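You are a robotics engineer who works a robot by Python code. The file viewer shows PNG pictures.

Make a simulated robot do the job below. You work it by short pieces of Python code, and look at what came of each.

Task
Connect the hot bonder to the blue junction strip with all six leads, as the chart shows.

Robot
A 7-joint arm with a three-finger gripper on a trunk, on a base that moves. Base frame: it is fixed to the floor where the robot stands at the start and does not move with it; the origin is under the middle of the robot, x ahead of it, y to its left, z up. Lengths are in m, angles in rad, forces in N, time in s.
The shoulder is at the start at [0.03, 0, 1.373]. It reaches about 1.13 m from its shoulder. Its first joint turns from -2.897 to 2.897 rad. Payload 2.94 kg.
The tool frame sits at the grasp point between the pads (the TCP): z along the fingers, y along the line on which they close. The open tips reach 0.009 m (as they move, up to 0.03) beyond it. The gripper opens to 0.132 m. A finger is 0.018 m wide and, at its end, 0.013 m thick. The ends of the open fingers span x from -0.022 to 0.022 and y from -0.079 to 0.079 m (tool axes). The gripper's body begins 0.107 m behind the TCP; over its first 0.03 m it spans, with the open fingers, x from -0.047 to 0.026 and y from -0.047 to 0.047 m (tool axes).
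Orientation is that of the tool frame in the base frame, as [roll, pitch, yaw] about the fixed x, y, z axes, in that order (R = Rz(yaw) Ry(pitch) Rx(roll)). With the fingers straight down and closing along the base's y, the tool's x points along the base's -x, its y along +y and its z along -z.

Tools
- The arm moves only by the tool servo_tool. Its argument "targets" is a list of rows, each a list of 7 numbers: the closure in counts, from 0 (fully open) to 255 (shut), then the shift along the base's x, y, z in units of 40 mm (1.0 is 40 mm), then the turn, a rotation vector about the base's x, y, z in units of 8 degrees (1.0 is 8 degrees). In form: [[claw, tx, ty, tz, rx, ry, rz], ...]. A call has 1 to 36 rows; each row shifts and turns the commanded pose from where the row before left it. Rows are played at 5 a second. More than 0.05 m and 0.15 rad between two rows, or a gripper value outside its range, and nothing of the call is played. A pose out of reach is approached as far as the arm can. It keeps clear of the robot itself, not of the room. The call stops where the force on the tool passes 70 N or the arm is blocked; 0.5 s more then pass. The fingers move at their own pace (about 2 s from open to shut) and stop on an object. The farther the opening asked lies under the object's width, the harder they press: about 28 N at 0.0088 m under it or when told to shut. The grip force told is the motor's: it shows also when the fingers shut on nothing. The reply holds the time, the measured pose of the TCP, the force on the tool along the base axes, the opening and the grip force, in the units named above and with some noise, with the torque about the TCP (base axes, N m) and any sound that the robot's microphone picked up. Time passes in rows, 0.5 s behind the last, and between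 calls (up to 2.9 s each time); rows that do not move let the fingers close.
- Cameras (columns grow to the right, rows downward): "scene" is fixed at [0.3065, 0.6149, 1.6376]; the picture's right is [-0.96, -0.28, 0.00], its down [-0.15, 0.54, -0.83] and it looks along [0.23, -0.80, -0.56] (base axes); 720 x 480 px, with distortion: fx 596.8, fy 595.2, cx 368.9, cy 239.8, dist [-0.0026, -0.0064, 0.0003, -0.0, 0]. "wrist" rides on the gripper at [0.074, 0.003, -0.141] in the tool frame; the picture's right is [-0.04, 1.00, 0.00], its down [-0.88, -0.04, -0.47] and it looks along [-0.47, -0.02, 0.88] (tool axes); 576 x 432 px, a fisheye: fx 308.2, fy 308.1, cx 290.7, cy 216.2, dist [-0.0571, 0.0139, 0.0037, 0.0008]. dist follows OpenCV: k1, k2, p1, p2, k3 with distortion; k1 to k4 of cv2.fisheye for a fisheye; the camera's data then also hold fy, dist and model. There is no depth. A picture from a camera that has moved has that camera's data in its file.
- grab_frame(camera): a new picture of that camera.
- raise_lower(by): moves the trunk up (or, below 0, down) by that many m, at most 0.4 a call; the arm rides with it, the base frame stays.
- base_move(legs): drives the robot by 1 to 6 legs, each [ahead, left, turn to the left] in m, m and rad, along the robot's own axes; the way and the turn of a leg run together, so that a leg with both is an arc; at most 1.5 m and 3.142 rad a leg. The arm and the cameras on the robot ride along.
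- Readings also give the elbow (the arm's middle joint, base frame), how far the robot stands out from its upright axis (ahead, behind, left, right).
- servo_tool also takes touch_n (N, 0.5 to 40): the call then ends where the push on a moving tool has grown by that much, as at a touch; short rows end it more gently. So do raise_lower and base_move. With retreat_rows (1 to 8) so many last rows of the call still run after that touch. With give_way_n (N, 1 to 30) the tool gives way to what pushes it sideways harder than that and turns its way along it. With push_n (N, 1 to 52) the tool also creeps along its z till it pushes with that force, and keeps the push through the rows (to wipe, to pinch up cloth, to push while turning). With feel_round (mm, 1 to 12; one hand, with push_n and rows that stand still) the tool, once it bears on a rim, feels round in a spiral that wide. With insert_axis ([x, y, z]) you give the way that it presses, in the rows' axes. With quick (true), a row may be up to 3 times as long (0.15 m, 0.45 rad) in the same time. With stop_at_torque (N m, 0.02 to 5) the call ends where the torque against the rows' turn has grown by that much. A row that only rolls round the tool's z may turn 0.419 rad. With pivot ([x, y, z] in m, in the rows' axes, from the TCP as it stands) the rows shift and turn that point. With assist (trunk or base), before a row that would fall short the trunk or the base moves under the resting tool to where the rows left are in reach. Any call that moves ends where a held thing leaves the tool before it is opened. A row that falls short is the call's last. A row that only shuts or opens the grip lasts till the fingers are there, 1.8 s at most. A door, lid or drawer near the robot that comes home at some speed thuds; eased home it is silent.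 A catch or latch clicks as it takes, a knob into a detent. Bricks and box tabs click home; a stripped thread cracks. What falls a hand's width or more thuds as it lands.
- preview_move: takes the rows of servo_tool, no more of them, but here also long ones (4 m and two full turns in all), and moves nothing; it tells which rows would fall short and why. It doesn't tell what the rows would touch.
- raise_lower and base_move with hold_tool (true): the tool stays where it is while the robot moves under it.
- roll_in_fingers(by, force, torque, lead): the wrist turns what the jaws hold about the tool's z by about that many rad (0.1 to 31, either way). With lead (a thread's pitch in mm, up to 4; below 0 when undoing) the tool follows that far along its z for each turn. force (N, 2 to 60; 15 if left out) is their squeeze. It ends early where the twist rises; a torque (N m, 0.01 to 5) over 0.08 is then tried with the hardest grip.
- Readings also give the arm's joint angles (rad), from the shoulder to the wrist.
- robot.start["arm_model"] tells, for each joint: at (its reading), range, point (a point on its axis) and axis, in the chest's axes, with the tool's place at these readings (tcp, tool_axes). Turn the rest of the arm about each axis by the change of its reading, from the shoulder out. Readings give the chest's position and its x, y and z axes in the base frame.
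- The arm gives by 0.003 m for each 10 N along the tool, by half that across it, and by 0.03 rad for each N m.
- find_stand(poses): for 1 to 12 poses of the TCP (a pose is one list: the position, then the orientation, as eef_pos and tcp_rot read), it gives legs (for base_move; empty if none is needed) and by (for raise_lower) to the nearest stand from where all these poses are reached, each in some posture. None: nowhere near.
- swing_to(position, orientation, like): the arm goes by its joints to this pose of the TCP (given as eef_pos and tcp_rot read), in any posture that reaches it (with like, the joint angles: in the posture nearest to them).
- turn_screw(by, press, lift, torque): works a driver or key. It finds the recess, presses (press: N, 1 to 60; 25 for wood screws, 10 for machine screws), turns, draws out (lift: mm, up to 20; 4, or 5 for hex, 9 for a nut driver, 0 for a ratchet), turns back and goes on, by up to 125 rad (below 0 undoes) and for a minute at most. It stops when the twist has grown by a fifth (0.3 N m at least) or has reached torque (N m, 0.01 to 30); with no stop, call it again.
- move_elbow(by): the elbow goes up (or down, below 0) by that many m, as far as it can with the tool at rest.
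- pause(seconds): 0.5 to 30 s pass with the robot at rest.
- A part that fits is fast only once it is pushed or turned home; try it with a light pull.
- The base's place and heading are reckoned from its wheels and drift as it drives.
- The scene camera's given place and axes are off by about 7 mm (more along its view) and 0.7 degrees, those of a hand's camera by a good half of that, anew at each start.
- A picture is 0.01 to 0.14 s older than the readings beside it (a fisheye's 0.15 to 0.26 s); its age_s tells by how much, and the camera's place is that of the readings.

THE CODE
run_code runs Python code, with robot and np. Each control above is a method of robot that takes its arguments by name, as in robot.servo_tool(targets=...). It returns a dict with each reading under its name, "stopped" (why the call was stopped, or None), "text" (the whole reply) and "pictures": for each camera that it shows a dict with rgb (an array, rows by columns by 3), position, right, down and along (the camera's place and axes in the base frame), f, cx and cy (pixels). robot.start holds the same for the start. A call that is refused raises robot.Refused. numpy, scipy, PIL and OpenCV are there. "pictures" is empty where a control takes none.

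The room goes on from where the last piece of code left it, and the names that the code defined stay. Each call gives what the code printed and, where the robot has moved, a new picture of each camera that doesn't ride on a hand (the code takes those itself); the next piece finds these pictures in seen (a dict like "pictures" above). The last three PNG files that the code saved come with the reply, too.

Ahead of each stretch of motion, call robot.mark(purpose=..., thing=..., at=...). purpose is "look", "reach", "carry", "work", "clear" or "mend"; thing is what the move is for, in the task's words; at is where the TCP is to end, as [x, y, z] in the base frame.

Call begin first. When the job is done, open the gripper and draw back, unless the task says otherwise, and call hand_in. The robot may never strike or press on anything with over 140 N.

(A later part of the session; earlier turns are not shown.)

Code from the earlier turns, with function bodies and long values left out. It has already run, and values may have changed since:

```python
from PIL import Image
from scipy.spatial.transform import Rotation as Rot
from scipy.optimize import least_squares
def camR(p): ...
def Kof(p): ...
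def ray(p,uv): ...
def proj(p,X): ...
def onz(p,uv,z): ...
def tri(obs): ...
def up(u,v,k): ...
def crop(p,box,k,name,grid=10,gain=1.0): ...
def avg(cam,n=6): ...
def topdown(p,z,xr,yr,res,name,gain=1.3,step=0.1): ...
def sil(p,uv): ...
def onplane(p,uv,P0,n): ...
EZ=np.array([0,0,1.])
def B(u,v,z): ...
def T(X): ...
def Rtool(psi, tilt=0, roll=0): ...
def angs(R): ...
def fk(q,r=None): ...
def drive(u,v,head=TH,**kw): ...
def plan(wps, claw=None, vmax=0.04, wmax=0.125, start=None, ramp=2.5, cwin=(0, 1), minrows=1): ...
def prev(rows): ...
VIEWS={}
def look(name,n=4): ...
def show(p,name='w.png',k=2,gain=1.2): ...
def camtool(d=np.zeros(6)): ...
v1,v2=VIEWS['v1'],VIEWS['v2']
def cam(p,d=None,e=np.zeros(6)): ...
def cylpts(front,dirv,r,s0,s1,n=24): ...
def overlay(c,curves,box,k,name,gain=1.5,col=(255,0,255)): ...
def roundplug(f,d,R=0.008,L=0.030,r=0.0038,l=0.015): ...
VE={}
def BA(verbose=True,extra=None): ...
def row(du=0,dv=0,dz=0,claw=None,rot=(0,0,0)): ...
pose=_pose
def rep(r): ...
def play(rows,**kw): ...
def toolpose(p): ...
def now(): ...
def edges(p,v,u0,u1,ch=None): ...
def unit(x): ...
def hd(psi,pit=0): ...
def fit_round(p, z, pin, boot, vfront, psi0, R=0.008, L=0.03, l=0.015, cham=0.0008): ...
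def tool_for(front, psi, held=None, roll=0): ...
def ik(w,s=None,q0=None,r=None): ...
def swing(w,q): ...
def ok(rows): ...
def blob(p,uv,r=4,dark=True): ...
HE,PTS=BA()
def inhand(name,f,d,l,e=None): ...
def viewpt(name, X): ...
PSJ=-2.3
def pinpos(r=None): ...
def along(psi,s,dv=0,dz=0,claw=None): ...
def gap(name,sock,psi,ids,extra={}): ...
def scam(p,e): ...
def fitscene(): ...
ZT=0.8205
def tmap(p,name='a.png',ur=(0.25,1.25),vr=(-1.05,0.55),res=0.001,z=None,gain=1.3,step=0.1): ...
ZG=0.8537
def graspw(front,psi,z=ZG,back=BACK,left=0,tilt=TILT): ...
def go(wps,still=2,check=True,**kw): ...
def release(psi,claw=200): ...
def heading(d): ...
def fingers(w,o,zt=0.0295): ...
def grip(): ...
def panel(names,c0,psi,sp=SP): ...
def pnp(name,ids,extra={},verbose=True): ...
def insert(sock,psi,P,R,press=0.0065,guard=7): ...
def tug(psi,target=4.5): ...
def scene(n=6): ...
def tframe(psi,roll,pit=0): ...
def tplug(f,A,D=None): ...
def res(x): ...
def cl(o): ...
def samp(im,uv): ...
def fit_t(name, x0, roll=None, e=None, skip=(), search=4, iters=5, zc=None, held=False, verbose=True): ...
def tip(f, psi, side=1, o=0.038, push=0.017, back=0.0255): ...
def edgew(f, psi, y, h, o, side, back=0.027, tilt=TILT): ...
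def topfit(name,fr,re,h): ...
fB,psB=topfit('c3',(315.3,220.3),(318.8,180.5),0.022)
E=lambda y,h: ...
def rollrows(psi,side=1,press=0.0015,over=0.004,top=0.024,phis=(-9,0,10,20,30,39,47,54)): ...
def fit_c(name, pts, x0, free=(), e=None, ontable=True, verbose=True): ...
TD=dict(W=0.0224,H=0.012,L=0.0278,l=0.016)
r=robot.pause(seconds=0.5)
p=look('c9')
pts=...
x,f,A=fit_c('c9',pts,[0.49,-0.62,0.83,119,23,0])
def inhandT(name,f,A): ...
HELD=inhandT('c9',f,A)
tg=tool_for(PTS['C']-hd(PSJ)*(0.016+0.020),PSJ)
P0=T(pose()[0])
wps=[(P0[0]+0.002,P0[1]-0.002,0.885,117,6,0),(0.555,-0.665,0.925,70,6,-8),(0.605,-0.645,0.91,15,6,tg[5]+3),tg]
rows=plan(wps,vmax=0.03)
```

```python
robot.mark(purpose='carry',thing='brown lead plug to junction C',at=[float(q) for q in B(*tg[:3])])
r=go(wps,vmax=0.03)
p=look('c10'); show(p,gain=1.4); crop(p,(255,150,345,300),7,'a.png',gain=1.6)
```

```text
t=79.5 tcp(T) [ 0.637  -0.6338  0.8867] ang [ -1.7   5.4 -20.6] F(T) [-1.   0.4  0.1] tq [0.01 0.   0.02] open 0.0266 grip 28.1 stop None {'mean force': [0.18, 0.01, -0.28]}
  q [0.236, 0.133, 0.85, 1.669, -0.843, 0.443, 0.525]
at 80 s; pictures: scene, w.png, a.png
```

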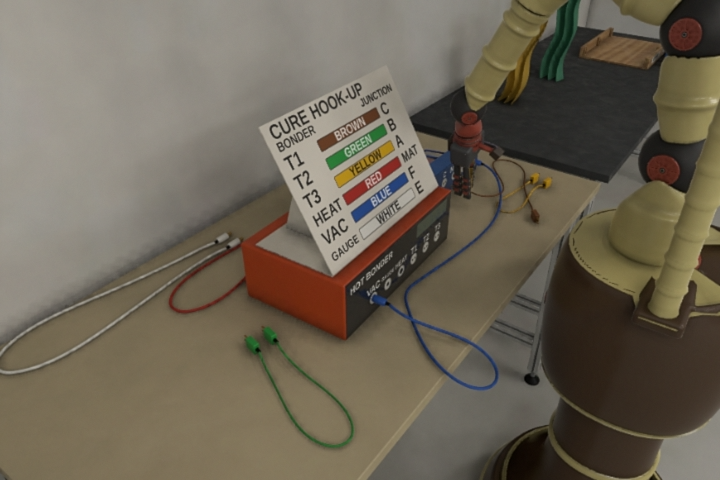

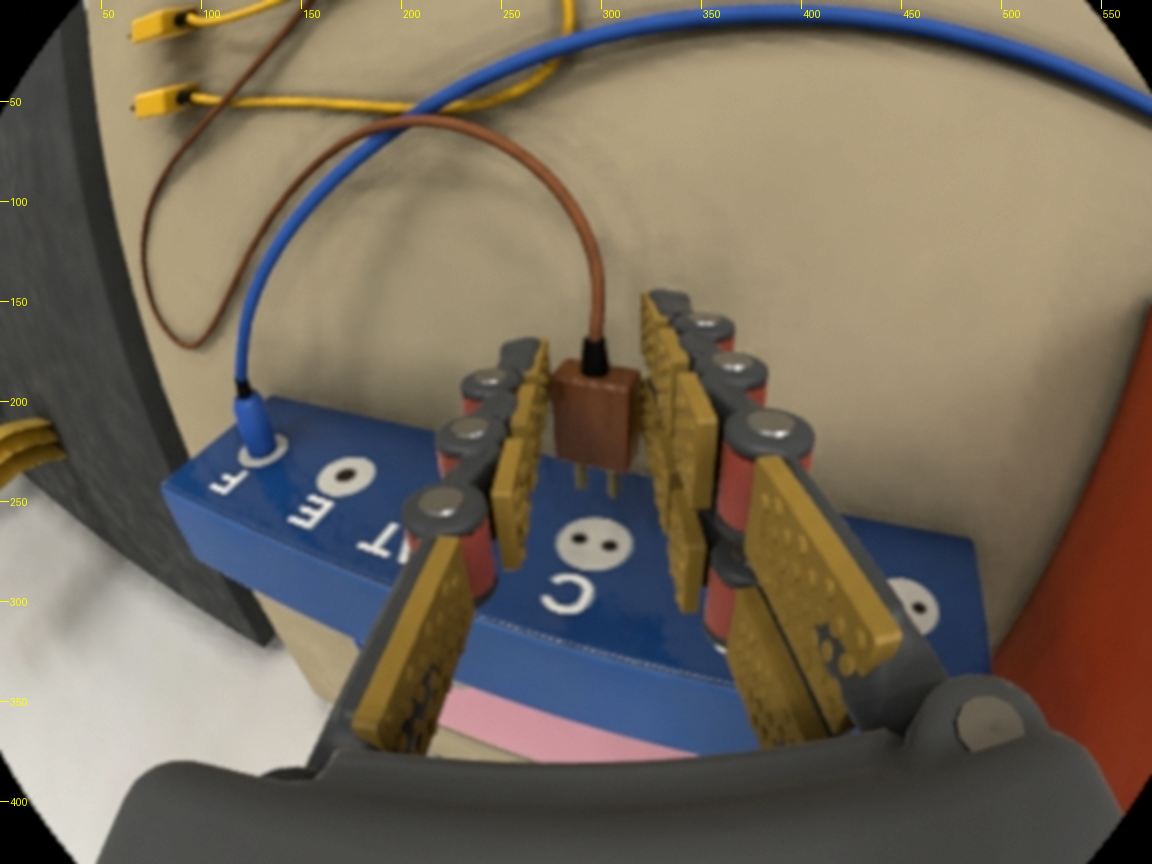

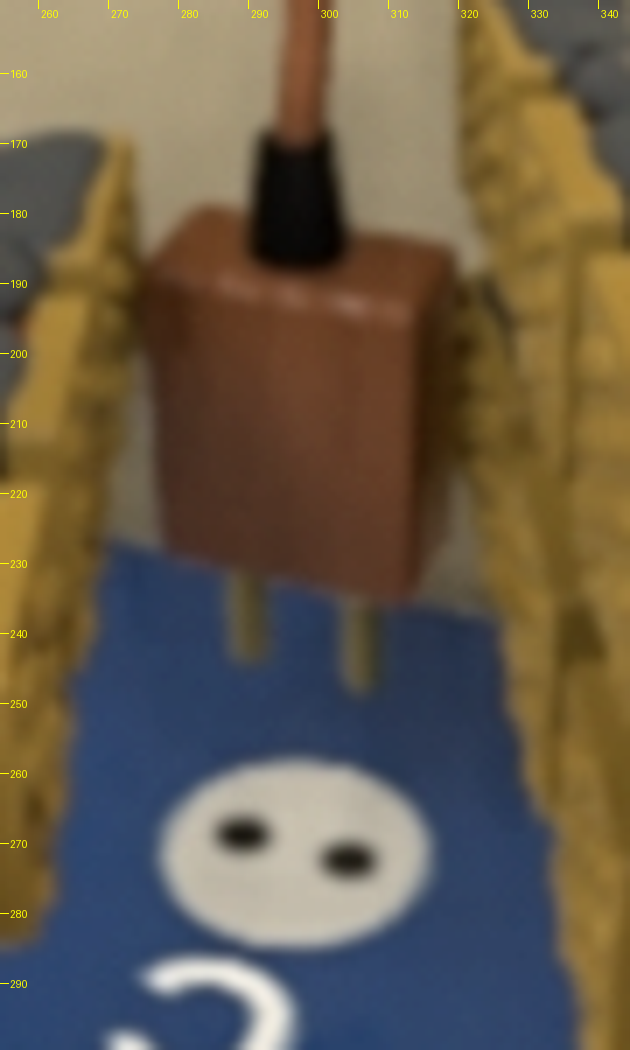

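```python
def refit_h(name,pts,h):
    ct=camtool(HE); d=unit(h['d']); upv=unit(h['up']-d*(h['up']@d)); A0=np.array([d,np.cross(upv,d),upv]).T
    pin=np.array([-0.0065,0,0.025]); D=TD
    M=np.array([[D['l'],k[1]*.0055,0] if k[0]=='pin' else [-D['L']-.0095,0,0] if k[0]=='boot' else [(-D['L'] if k[0]<0 else 0),k[1]*D['W']/2,k[2]*D['H']/2] for k,uv in pts]); UV=np.array([uv for k,uv in pts])
    def ps(x):
        Rr=Rot.from_rotvec(x[3:]).as_matrix(); return pin+x[:3]+Rr@(h['f']-pin),Rr@A0
    s=least_squares(lambda x: np.r_[x/np.array([.0005,.0003,.0004,.03,.02,.03]),(proj(ct,M@ps(x)[1].T+ps(x)[0])-UV).ravel()/0.5],np.zeros(6),x_scale=0.001)
    f,A=ps(s.x); print('shift mm',np.round(s.x[:3]*1000,2),'turn deg',np.round(np.degrees(s.x[3:]),1),np.round(s.fun[6:]*.5,1))
    return dict(f=f,d=A[:,0],up=A[:,2],l=h['l'])
pts=[((-1,-1,1),(274.5,188.3)),((-1,1,1),(313.8,194.3)),((1,-1,1),(278,228.2)),((1,1,1),(312.7,236.2)),((-1,-1,-1),(283.3,178.5)),((-1,1,-1),(319.7,184.8)),(('pin',-1),(290.1,244.7)),(('pin',1),(306.1,249))]
HELD=refit_h('c10',pts,HELD)
P,R=pnp('c10',['C_L','C_R','E','A_L'])
def approach(name,sock,psi,g=0.003):
    # move by what is missing between the located hand and the wanted pose
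    e=VE[name]; P0,R0=toolpose(VIEWS[name]); w=tool_for(PTS[sock]-hd(psi)*(HELD['l']+g),psi)
    Rw=Rot.from_rotvec(e[3:]).as_matrix().T@Rtool(*w[3:]); w=list(np.array(w[:3])-T(e[:3]))+list(angs(Rw))
    return go([w],vmax=0.009,wmax=0.04)
def heldT(P,R): 
    d=unit(HELD['d']); upv=unit(HELD['up']-d*(HELD['up']@d)); return P+R@HELD['f'],R@np.array([d,np.cross(upv,d),upv]).T
def checkT(name,sock,psi,ids,extra={}):
    P,R=gap(name,sock,psi,ids,extra); f,A=heldT(P,R); print('roll',np.degrees(A[2,1]).round(1))
    overlay(cam(VIEWS[name],HE,VE[name]),tplug(f,A)+cylpts(PTS[sock+'_L'],hd(psi),0.0023,0,0)+cylpts(PTS[sock+'_R'],hd(psi),0.0023,0,0)+cylpts(PTS[sock],hd(psi),0.013,0,0),(265,205,335,275),11,'a.png',gain=1.8)
    crop(VIEWS[name],(265,205,335,275),11,'b.png',gain=1.8); I=Image.new('RGB',(1540,770)); I.paste(Image.open('a.png'),(0,0)); I.paste(Image.open('b.png'),(770,0)); import os; os.remove('b.png'); I.save('a.png')
    return P,R
r=approach('c10','C',PSJ)
look('c11'); P,R=checkT('c11','C',PSJ,['E','A_L','A_R'])
```

```text
shift mm [ 0.48 -0.    0.11] turn deg [-0.2 -0.6  0.3] [ 0.5 -0.2 -0.3  0.4 -0.7  0.2 -0.1 -0.2 -0.1  0.3  0.2 -0.1  0.2  0.2  0.3 -0.4]
pnp c10 dP [-0.2  0.8  0. ] dR [ 0.03 -0.    0.14] {'C_L': [-0.1, 0.0], 'C_R': [-0.0, -0.0], 'E': [0.1, 0.0], 'A_L': [0.1, -0.0]}
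t=81.3 tcp(T) [ 0.6552 -0.6364  0.8882] ang [ -1.6   5.1 -21.2] F(T) [-0.1 -0.9  0.1] tq [ 0.01  0.01 -0.02] open 0.0266 grip 27.7 stop None {'mean force': [0.3, -0.13, -0.34]}
  q [0.223, 0.178, 0.824, 1.627, -0.819, 0.473, 0.504]
pnp c11 dP [-0.1  1.8 -0.1] dR [-0.    0.01  0.15] {'E': [0.0, 0.0], 'A_L': [0.1, 0.0], 'A_R': [-0.0, -0.0]}
front face: along -18.9, left 0.1, up 0.4 mm dir [-2.4 -0.1]
roll -0.1
at 81 s; pictures: scene, a.png
```

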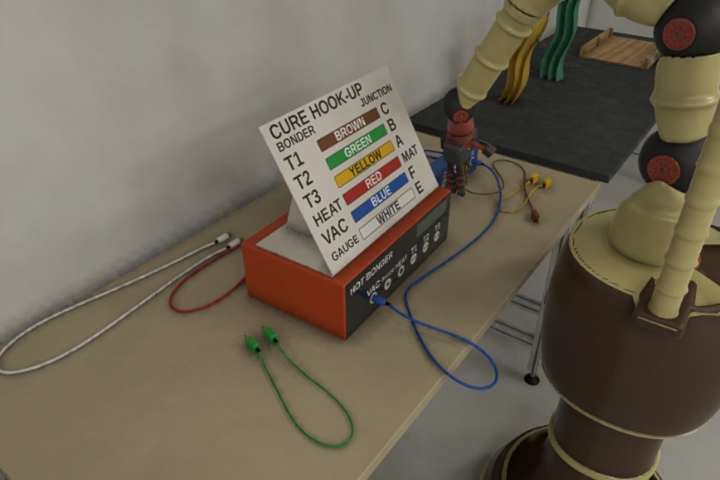

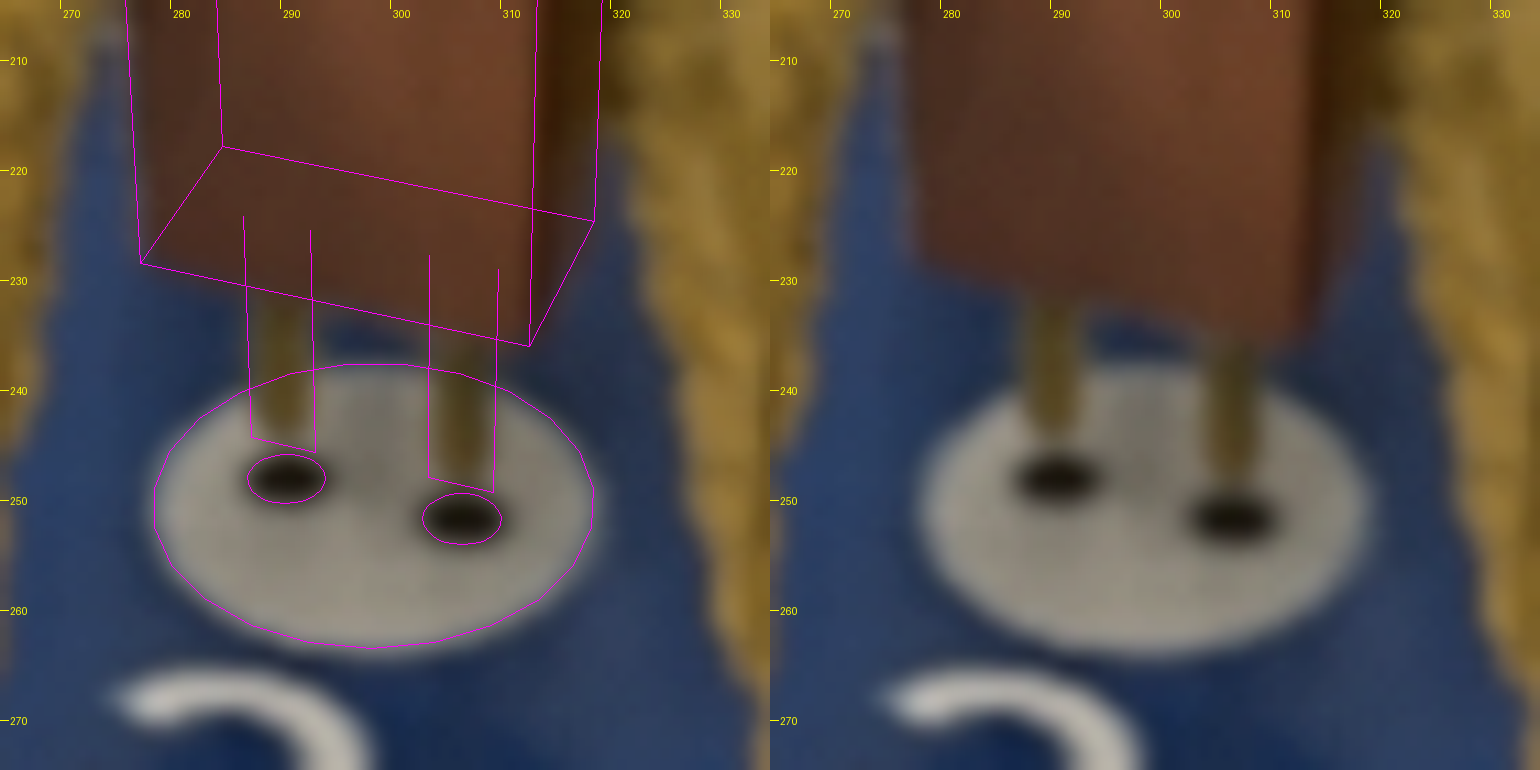

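```python
okk=insert('C',PSJ,P,R,guard=5); print(okk)
p=look('c12'); gap('c12','C',PSJ,['E','A_L','A_R'])
if okk:
    print('pull',tug(PSJ,3.0)); p=look('c13'); gap('c13','C',PSJ,['E','A_L','A_R'])
crop(p,(255,150,345,290),7,'a.png',gain=2)
```

```text
t=83.0 tcp(T) [ 0.668  -0.6346  0.8866] ang [ -1.5   4.8 -21.2] F(T) [-3.5 -0.2 -0.3] tq [-0.03  0.06 -0.03] open 0.0266 grip 27.8 stop None {}
t=84.4 tcp(T) [ 0.6758 -0.6358  0.8861] ang [ -1.6   4.6 -21.4] F(T) [-13.7   0.1   2.9] tq [-0.09  0.15 -0.08] open 0.0266 grip 28.4 stop None {'mean force': [-13.28, 5.14, 2.68], 'heard': 'snap'}
True
pnp c12 dP [-1.4  0.9  0.4] dR [-0.01  0.01  0.02] {'E': [-0.0, -0.0], 'A_L': [0.1, -0.0], 'A_R': [-0.0, 0.0]}
front face: along 0.2, left 0.2, up -1.4 mm dir [-2.7 -0.6]
t=85.5 tcp(T) [ 0.6757 -0.6359  0.8857] ang [ -1.6   5.2 -21.2] F(T) [ 3.   0.4 -2. ] tq [ 0.01 -0.01  0.01] open 0.0266 grip 28.0 stop None {'mean force': [1.45, -0.08, -1.37]}
pull 2.993898143237018
pnp c13 dP [-1.5  0.8  0.3] dR [-0.07  0.01  0.11] {'E': [-0.1, 0.0], 'A_L': [0.1, -0.0], 'A_R': [-0.1, -0.0]}
front face: along 0.3, left 0.1, up -1.6 mm dir [-2.4 -0. ]
at 86 s; pictures: scene, a.png
```

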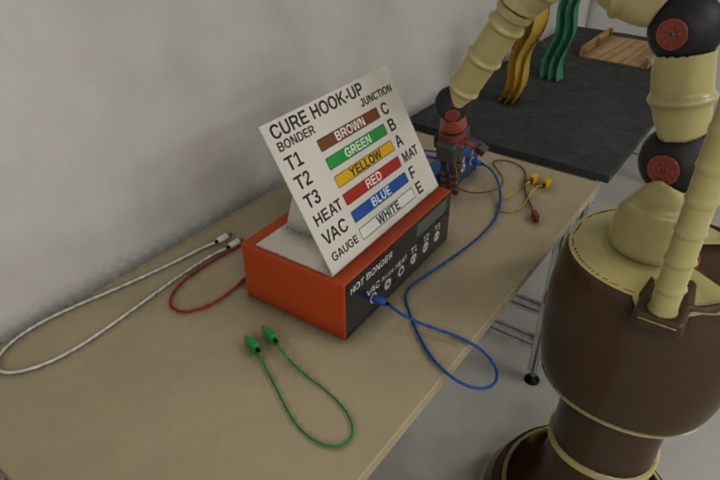

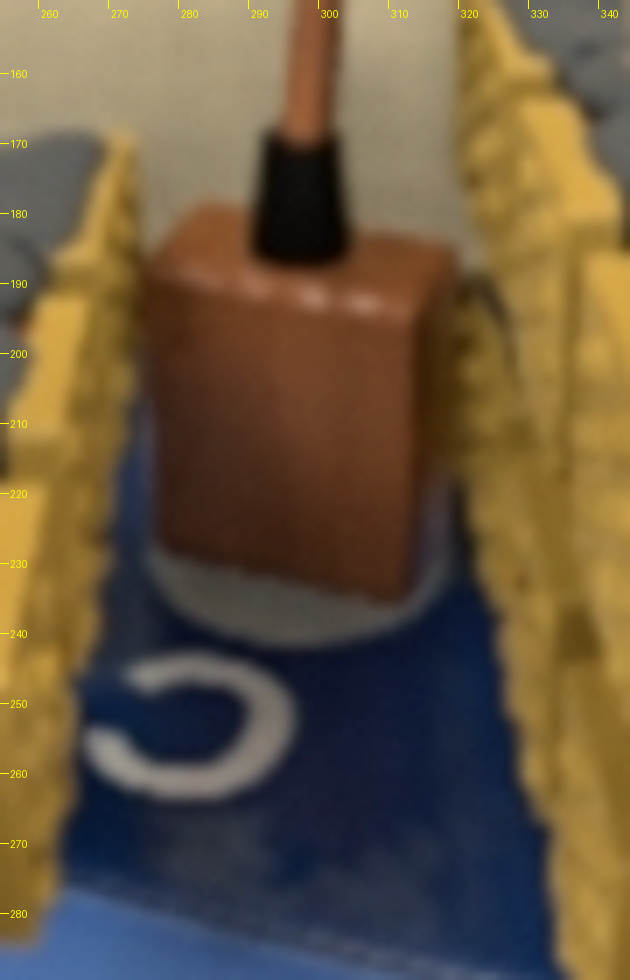

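```python
c=cam(VIEWS['c10'],HE,VE['c10']); crop(VIEWS['c10'],(55,0,155,70),10,'b.png',gain=1.4)
c=cam(v1,HE,VE['v1'])
for nm,fr,re in[('Y1',(101.5,73),(127.5,65.5)),('Y2',(112,112.5),(136.7,107.3))]:
    a=onz(c,fr,ZT+0.023); b=onz(c,re,ZT+0.023); print(nm,T(a),heading(a-b),np.linalg.norm(a-b))
SC=scene(); crop(SC,(440,130,570,260),7,'a.png',gain=1.4)
```

```text
Y1 [ 0.4837 -0.872   0.8435] -99.30263349902984 0.028419594080290822
Y2 [ 0.523  -0.8779  0.8435] -99.57338750352031 0.027721867183477977
at 86 s; pictures: b.png, a.png
```

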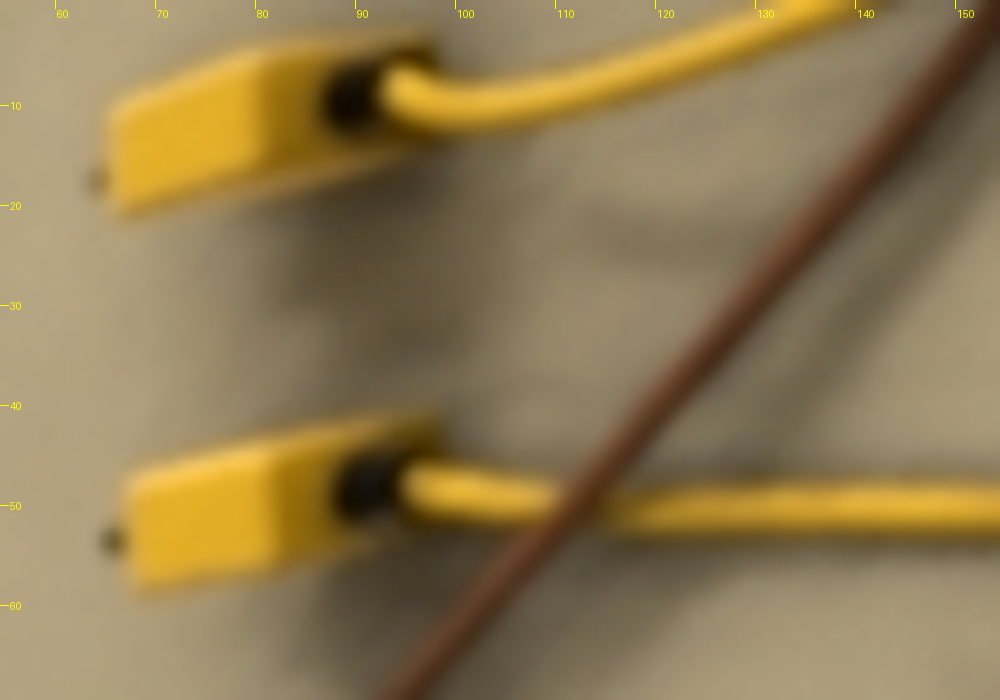

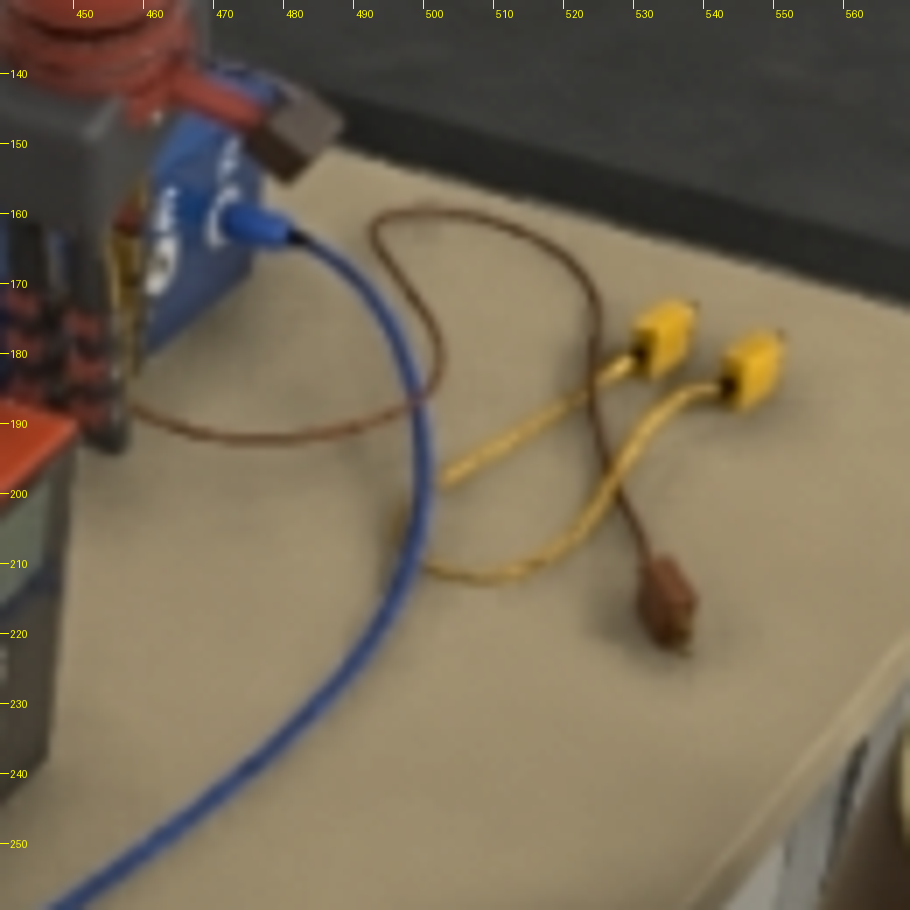

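```python
def away(d=0.04):
    P,R=pose(); return list(T(P-R[:,2]*d))+list(angs(R))
release(PSJ,cl(0.037))
fY=B(0.4837,-0.872,ZT+0.012); psY=-99.3; OP=0.028; BK=0.029
g=edgew(fY,psY,0.002,0.036,OP,1,back=BK)
robot.mark(purpose='reach',thing='yellow lead plug',at=[float(q) for q in B(*g[:3])])
r=go([away(),(0.61,-0.69,0.955,-30,6,-8),(0.52,-0.82,0.93,-85,6,0),(g[0],g[1],g[2]+0.012,psY,6,0),g],claw=cl(OP),cwin=(0.3,0.9))
p=look('y1'); crop(p,(260,120,400,250),7,'a.png',gain=1.3)
```

```text
t=86.4 tcp(T) [ 0.6771 -0.6352  0.8872] ang [ -1.6   5.2 -21.3] F(T) [-0.3  0.2 -0.1] tq [0.03 0.02 0.01] open 0.0372 grip 0.1 stop None {'mean force': [0.33, 0.35, -0.31]}
t=90.6 tcp(T) [ 0.4754 -0.8438  0.8859] ang [-99.5   6.2   0.1] F(T) [ 0.2  0.2 -0.6] tq [ 0.    0.   -0.01] open 0.0277 grip 0.0 stop None {'mean force': [-0.26, -0.32, -0.62]}
  q [0.866, 0.223, 0.73, 1.648, -0.178, 0.473, 1.012]
at 91 s; pictures: scene, a.png
```

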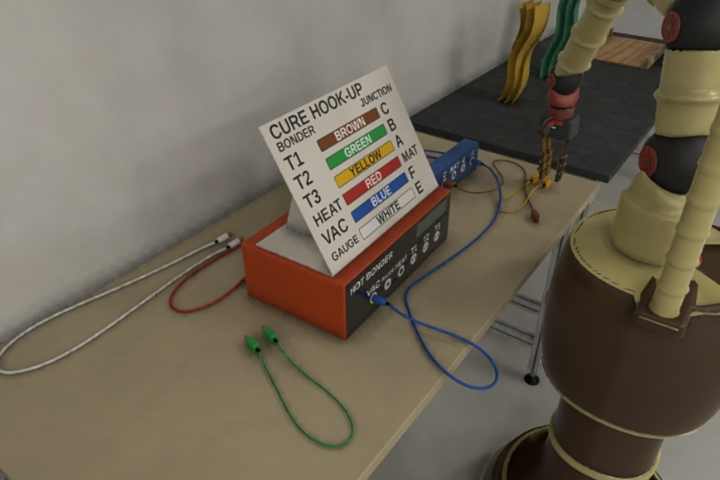

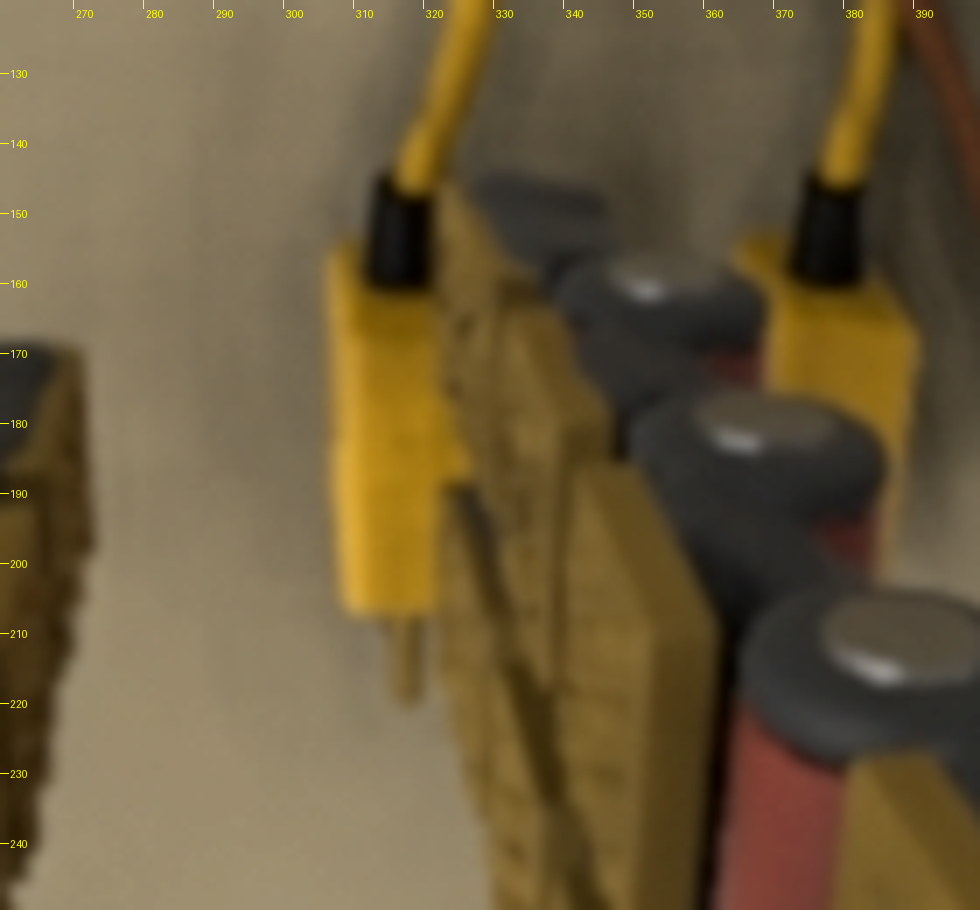

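```python
def touchtop(f,psi,side=1,back=0.030,o=0.028,y=0.002):
    g=edgew(f,psi,side*y,0.0275,o,side,back=back); rows=plan([g],vmax=0.005,wmax=0.05,ramp=0)
    robot.mark(purpose='work',thing='lay the plug flat',at=[float(q) for q in B(*g[:3])+hd(psi+90)*side*0.022-EZ*0.022])
    r=play(rows+[row(0,0,-0.001)]*7,touch_n=1.5); return bool(r['stopped'])
def rollflat(psi,side=1):
    z0=pose()[0][2]; rows=rollrows(psi,side); dz=ZG-(z0+sum(q[3] for q in rows)*0.04)
    rows+=[along(psi,0,side*0.0006,dz*0.32),along(psi,0,0,dz*0.32),along(psi,0,-side*0.0004,dz*0.24),along(psi,0,-side*0.0004,dz*0.12)]
    return play(rows+[row(claw=255)]*4)
fY,psY=topfit('y1',(317.6,207.3),(317.0,168),0.023)
if touchtop(fY,psY):
    look('y2')
    if 0.871<pose()[0][2]<0.878: rollflat(psY)
p=look('y3'); I=Image.new('RGB',(1440,840)); I.paste(crop(VIEWS['y2'],(255,150,345,255),8,None,gain=1.4),(0,0)); I.paste(crop(p,(255,150,345,255),8,None,gain=1.4),(720,0)); I.save('a.png')
```

```text
top [ 0.4835 -0.875   0.8435] psi -98.3 len 0.0287
t=92.5 tcp(T) [ 0.4765 -0.8433  0.8732] ang [-98.4   6.1  -0.1] F(T) [-0.8 -0.5  1. ] tq [0.01 0.   0.01] open 0.0277 grip 0.1 stop stopped in row 7: the force on the tool changed by as much as was asked; the commanded pose now lies on the row's line, as far along as the tool got {}
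t=96.3 tcp(T) [ 0.4986 -0.8473  0.8532] ang [-98.4   6.1  -0.2] F(T) [0.1 0.3 0.8] tq [ 0.01  0.01 -0.03] open 0.0127 grip 27.7 stop None {'mean force': [-0.18, -0.21, -0.02]}
at 96 s; pictures: scene, a.png
```

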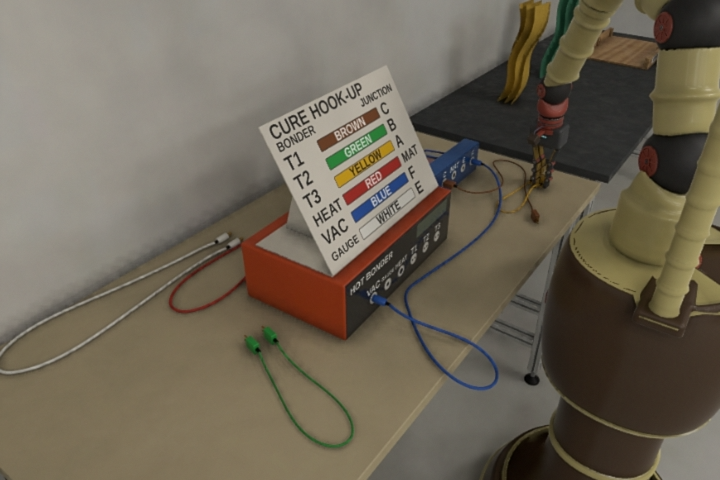

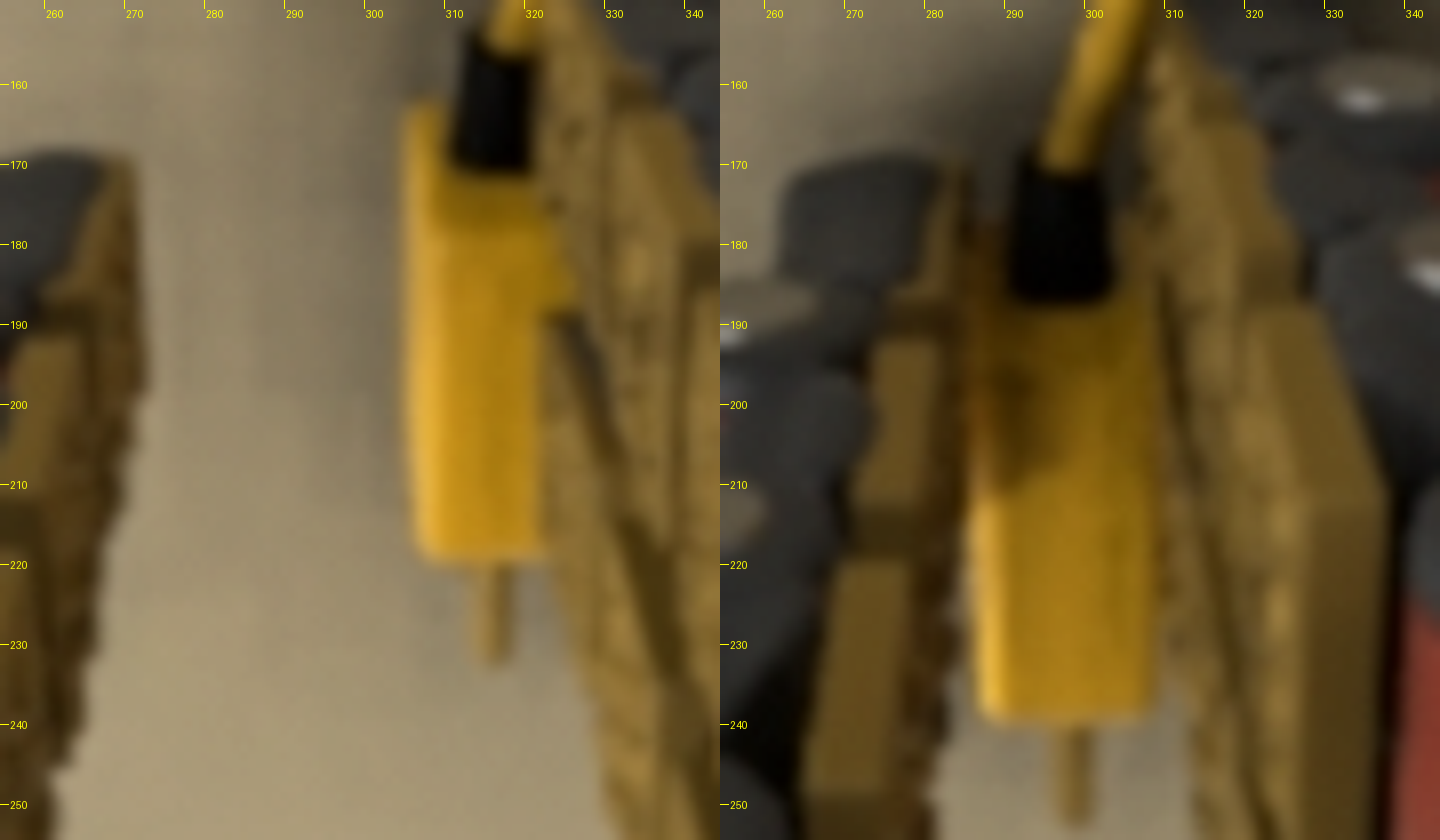

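```python
robot.mark(purpose='mend',thing='yellow lead plug, lay it flat',at=[float(q) for q in pose()[0]+hd(psY-90)*0.035+EZ*0.02])
fY,psY=topfit('y3',(297.8,239.7),(296.8,196),0.0235)
r=play([along(psY,0,-0.005,0.0005),along(psY,0,-0.008),along(psY,0,-0.006),row(),row(claw=cl(0.03)),row(claw=cl(0.03)),row(claw=cl(0.03))])
fY=fY+hd(psY-90)*0.019; OP=0.030
P=T(pose()[0]); g=edgew(fY,psY,0.001,0.035,OP,1,back=0.030)
r=go([(P[0],P[1],g[2]-0.003,psY,6,0),g],vmax=0.012,ramp=1.5)
p=look('y4'); crop(p,(240,120,400,250),6,'a.png',gain=1.3)
```

```text
top [ 0.4938 -0.876   0.844 ] psi -98.7 len 0.0289
t=98.4 tcp(T) [ 0.48   -0.8427  0.8543] ang [-98.4   6.1  -0.2] F(T) [0.1 0.1 1. ] tq [-0.   -0.03  0.02] open 0.0301 grip 0.0 stop None {'mean force': [0.04, 0.0, 0.08]}
t=99.9 tcp(T) [ 0.465  -0.8398  0.8832] ang [-98.5   6.    0. ] F(T) [ 0.2  0.1 -0.3] tq [-0.01 -0.03  0.04] open 0.0301 grip 0.1 stop None {'mean force': [0.06, 0.08, 0.06]}
  q [0.885, 0.215, 0.737, 1.665, -0.166, 0.456, 0.967]
at 100 s; pictures: scene, a.png
```

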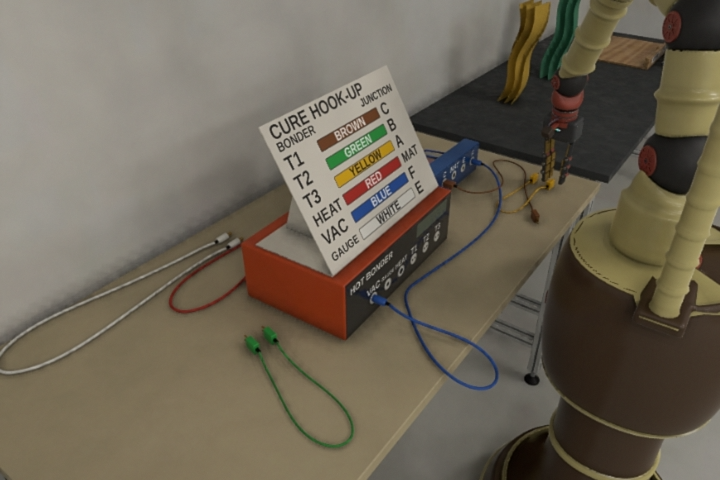

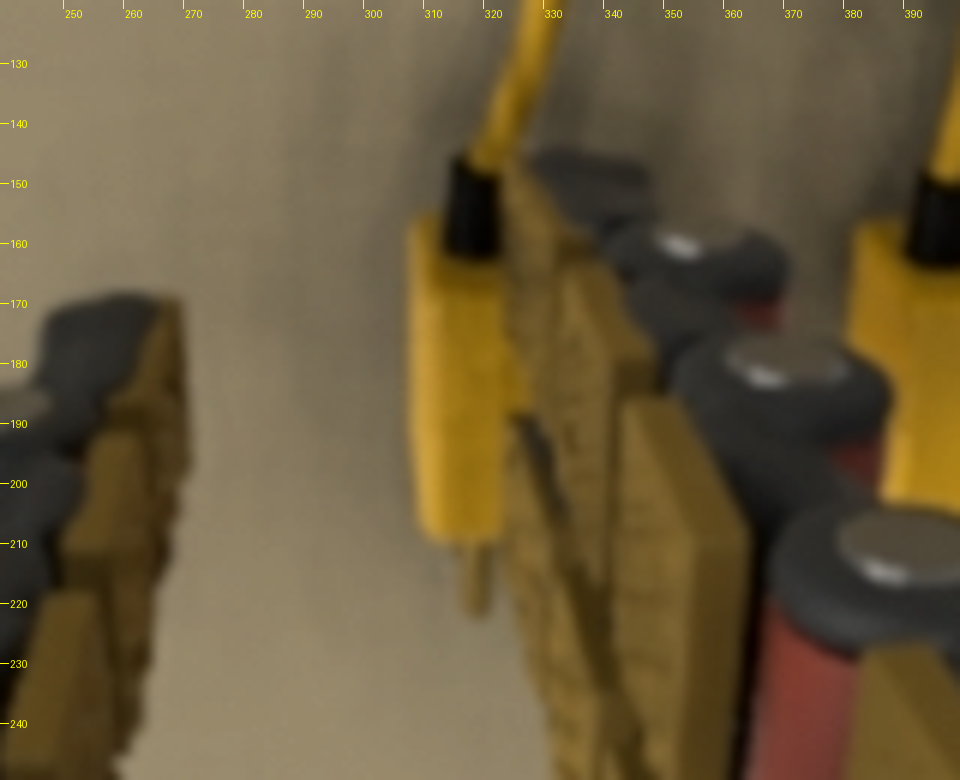

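```python
fY,psY=topfit('y4',(319,210),(318.3,170),0.023)
if touchtop(fY,psY,o=0.030,y=0.0005):
    look('y5')
    if 0.871<pose()[0][2]<0.878: play(rollrows(psY,1,press=0.002,over=0.005)+[row()])
p=look('y6'); I=Image.new('RGB',(1440,840)); I.paste(crop(VIEWS['y5'],(255,150,345,255),8,None,gain=1.4),(0,0)); I.paste(crop(p,(255,150,345,255),8,None,gain=1.4),(720,0)); I.save('a.png')
```

```text
top [ 0.4742 -0.8711  0.8435] psi -97.1 len 0.0289
t=101.9 tcp(T) [ 0.4613 -0.8409  0.8727] ang [-97.1   5.8   0.1] F(T) [-0.1  0.1  1.6] tq [-0.   -0.06  0.02] open 0.0301 grip 0.0 stop stopped in row 7: the force on the tool changed by as much as was asked; the commanded pose now lies on the row's line, as far along as the tool got {}
t=103.9 tcp(T) [ 0.4856 -0.8448  0.8623] ang [-97.1   5.8  -0. ] F(T) [-0.7 -0.4  0.4] tq [0.02 0.01 0.03] open 0.0301 grip 0.1 stop None {}
at 104 s; pictures: scene, a.png
```

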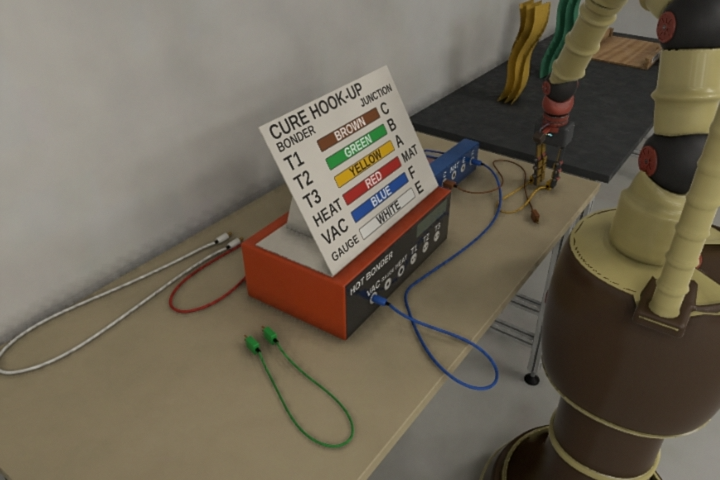

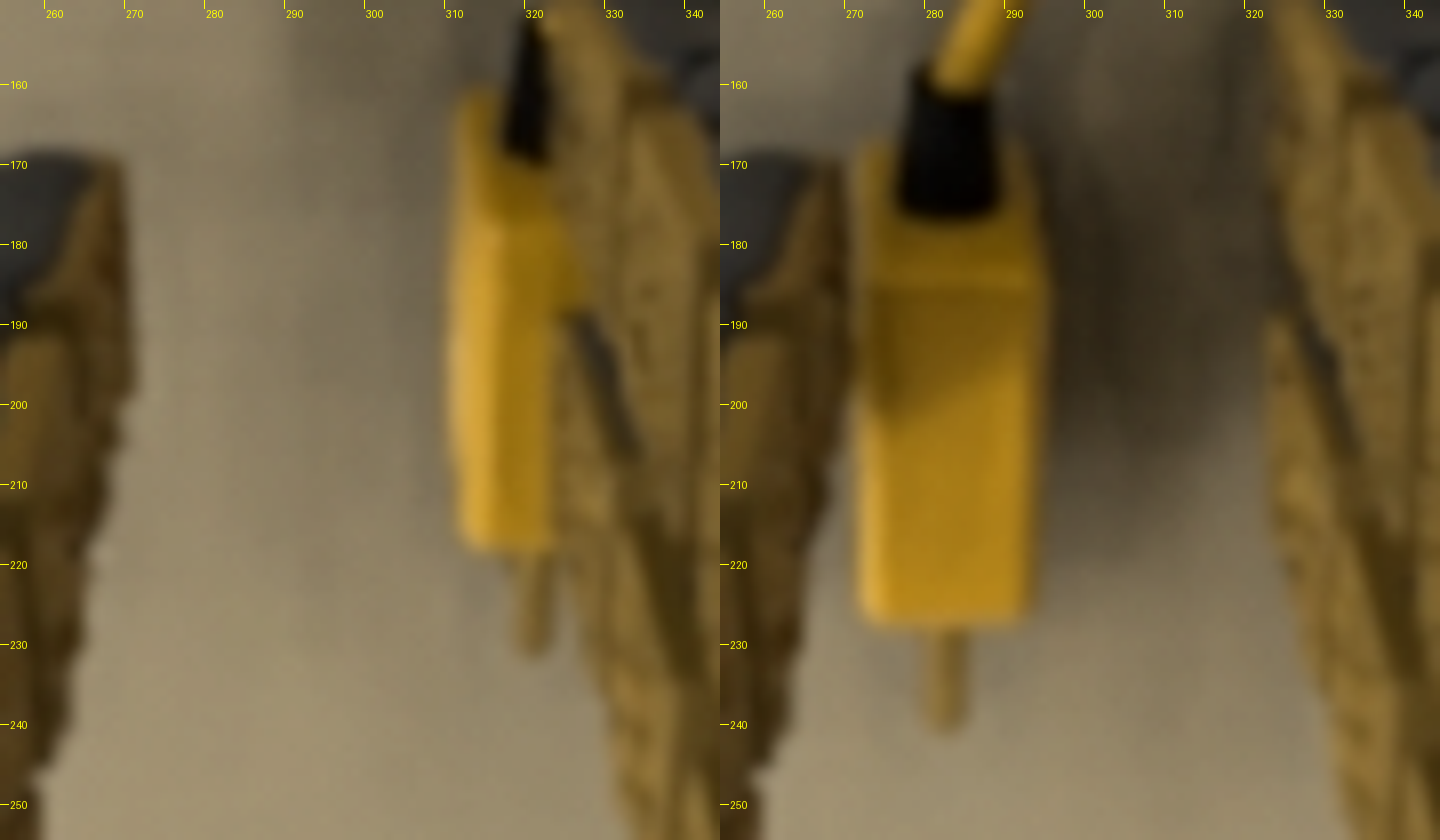

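```python
def zt_of(o): return 0.0298-(o/2)**2/0.24
def leanw(f,psi,y,h,o,side,lean,fx=0.0275,tilt=1.0):
    # pose with the leading finger's inner bottom edge y toward the tipping side of the plug's middle, h over the table; plug front fx ahead of the tool axis
    R=Rtool(psi,tilt,side*lean); X=f+hd(psi+90)*side*y; X[2]=0.821+h
    return list(T(X-R@np.array([-fx,side*o/2,zt_of(o)])))+[psi,tilt,side*lean]
fY,psY=topfit('y6',(282.7,227.3),(284.2,185.5),0.0235)
OP=0.0285; LEAN=19
P=T(pose()[0]); g=leanw(fY,psY,0.0015,0.035,0.030,1,LEAN); print(np.array(g))
robot.mark(purpose='mend',thing='yellow lead plug, lay it flat',at=[float(q) for q in B(*g[:3])])
d=T(hd(psY-90))
r=go([(P[0]+d[0]*0.004,P[1]+d[1]*0.004,0.878,psY,5,3),(g[0]-d[0]*0.004,g[1]-d[1]*0.004,g[2]+0.004,psY,2,14),g],vmax=0.012,wmax=0.09,ramp=1.5)
p=look('y7'); crop(p,(240,120,400,250),6,'a.png',gain=1.3)
```

```text
top [ 0.4732 -0.8701  0.844 ] psi -101.6 len 0.0279
[   0.4573   -0.8383    0.8779 -101.6499    1.       19.    ]
t=105.7 tcp(T) [ 0.4589 -0.8386  0.878 ] ang [-101.4    1.3   19. ] F(T) [ 0.4 -0.1 -1.3] tq [-0.05  0.03 -0.03] open 0.0301 grip 0.1 stop None {'mean force': [0.27, -0.06, -0.1]}
  q [1.049, 0.002, 1.028, 1.616, 0.763, 0.344, 0.007]
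at 106 s; pictures: scene, a.png
```

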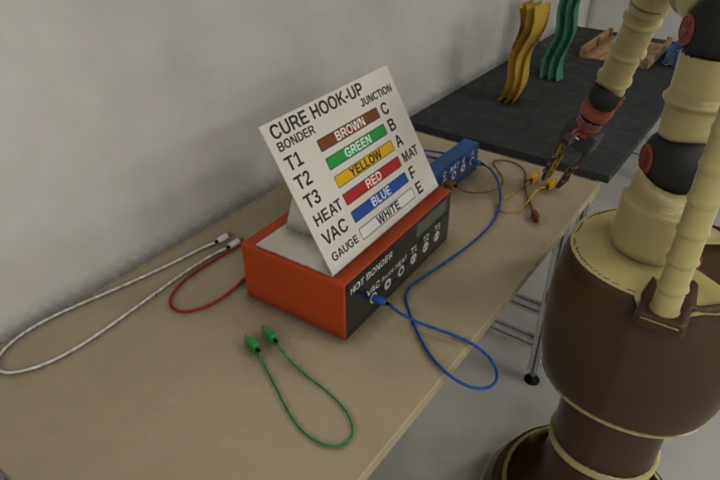

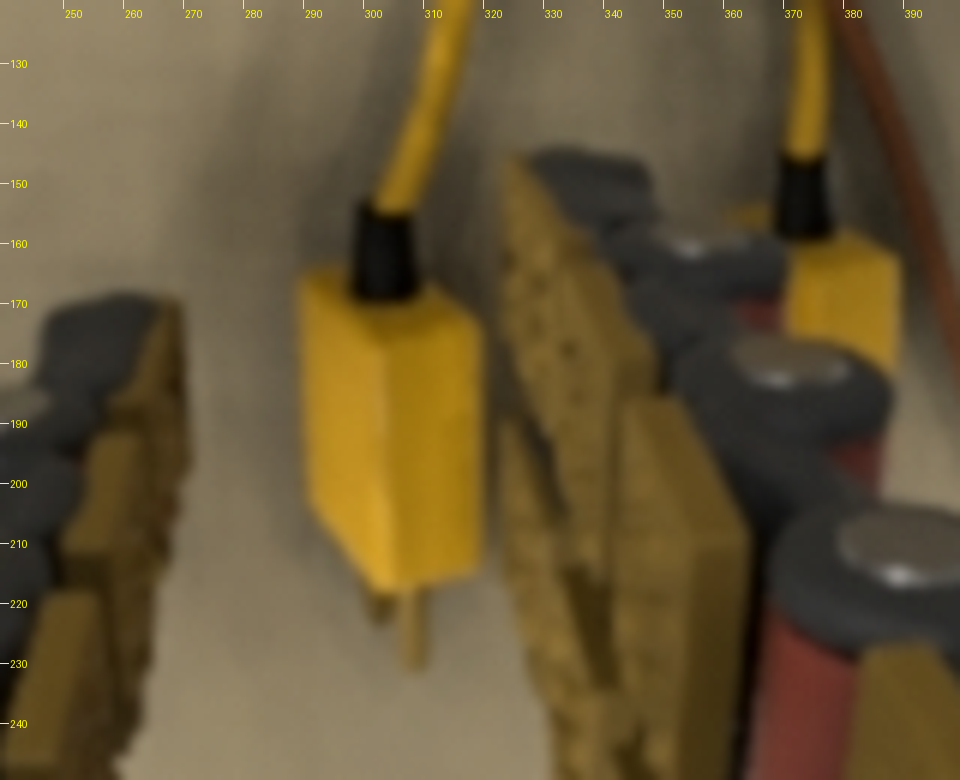

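```python
ZT0=ZT; ZT=0.8212
pts=[((-1,1,1),(301,177)),((-1,1,-1),(319.8,172.5)),((1,1,1),(302.3,218.7)),((1,1,-1),(319.7,214.7)),((-1,-1,1),(289,166)),((1,-1,1),(291,204.5)),(('pin',1),(308.8,231.5)),(('pin',-1),(302.7,223.7))]
x,f,A=fit_c('y7',pts,[0.473,-0.87,0.8325,-101,90,0])
overlay(cam(VIEWS['y7']),tplug(f,A),(270,140,340,240),8,'b.png')
def touchlean(f,psi,side,lean,o,y=0.0015):
    g=leanw(f,psi,y,0.0285,o,side,lean); rows=plan([g],vmax=0.005,wmax=0.05,ramp=0)
    robot.mark(purpose='work',thing='lay the plug flat',at=[float(q) for q in B(*g[:3])+hd(psi+90)*side*0.023-EZ*0.014])
    r=play(rows+[row(0,0,-0.001)]*8,touch_n=1.5)
    P,R=pose(); X=P+R@np.array([-0.013,side*o/2,zt_of(o)]); print('edge h %.1f y %.1f'%((X[2]-0.821)*1000,(X-f)@hd(psi+90)*side*1000))
    return bool(r['stopped']) and 0.021<X[2]-0.821<0.0265
def arcrows(psi,side,c=0.005,th=(0,10,20,30,39,47,54,60,65),press=(1.5,1.6,1.6,1.4,1.1,0.8,0.5,0.3,0.2)):
    W=0.0234; pts=[(0,0)]+[(c+W*np.sin(a)-c*np.cos(a),W*np.cos(a)+c*np.sin(a)-W-k/1000) for a,k in zip(np.radians(th),press)]
    return [along(psi,0,side*(b[0]-a[0]),b[1]-a[1]) for a,b in zip(pts,pts[1:])]
```

```text
fit y7 [   0.4736   -0.8709    0.8326 -100.6491   89.0222    1.0212] sd [0.0002 0.0004 0.0005 0.501  0.8919 0.6383] [ 0.1  0.2 -0.5  1.4  0.5 -1.1  0.2 -1.  -0.3 -0.1 -0.  -1.3 -0.2  0.8  0.   1.1  0.3  0.2]
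at 106 s; pictures: b.png
```

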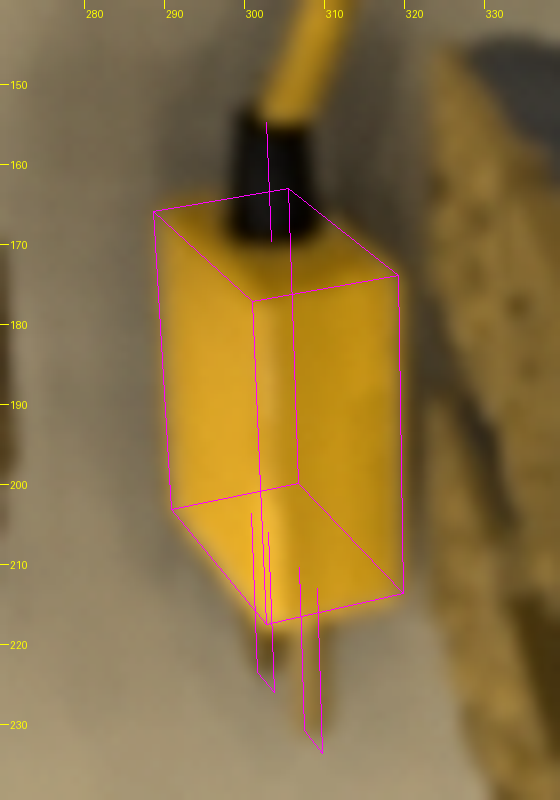

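```python
fY=f+hd(x[3])*0.0006; psY=x[3]
if touchlean(fY,psY,1,LEAN,0.030):
    look('y8'); rows=arcrows(psY,1)
    play(rows[:6]); look('y9')
I=Image.new('RGB',(1440,840)); I.paste(crop(VIEWS['y8'],(255,150,345,255),8,None,gain=1.4),(0,0)); I.paste(crop(VIEWS['y9'],(255,150,345,255),8,None,gain=1.4),(720,0)); I.save('a.png')
```

```text
t=108.2 tcp(T) [ 0.4571 -0.8408  0.8653] ang [-101.     0.7   19.2] F(T) [ 0.1 -0.2 -0.5] tq [ 0.   -0.01 -0.01] open 0.0301 grip 0.0 stop stopped in row 10: the force on the tool changed by as much as was asked; the commanded pose now lies on the row's line, as far along as the tool got {}
edge h 22.1 y 1.8
t=109.6 tcp(T) [ 0.4752 -0.8428  0.8612] ang [-101.     0.7   19.2] F(T) [-0.5  0.9  0.6] tq [0.03 0.04 0.01] open 0.0301 grip 0.1 stop None {}
at 110 s; pictures: scene, a.png
```

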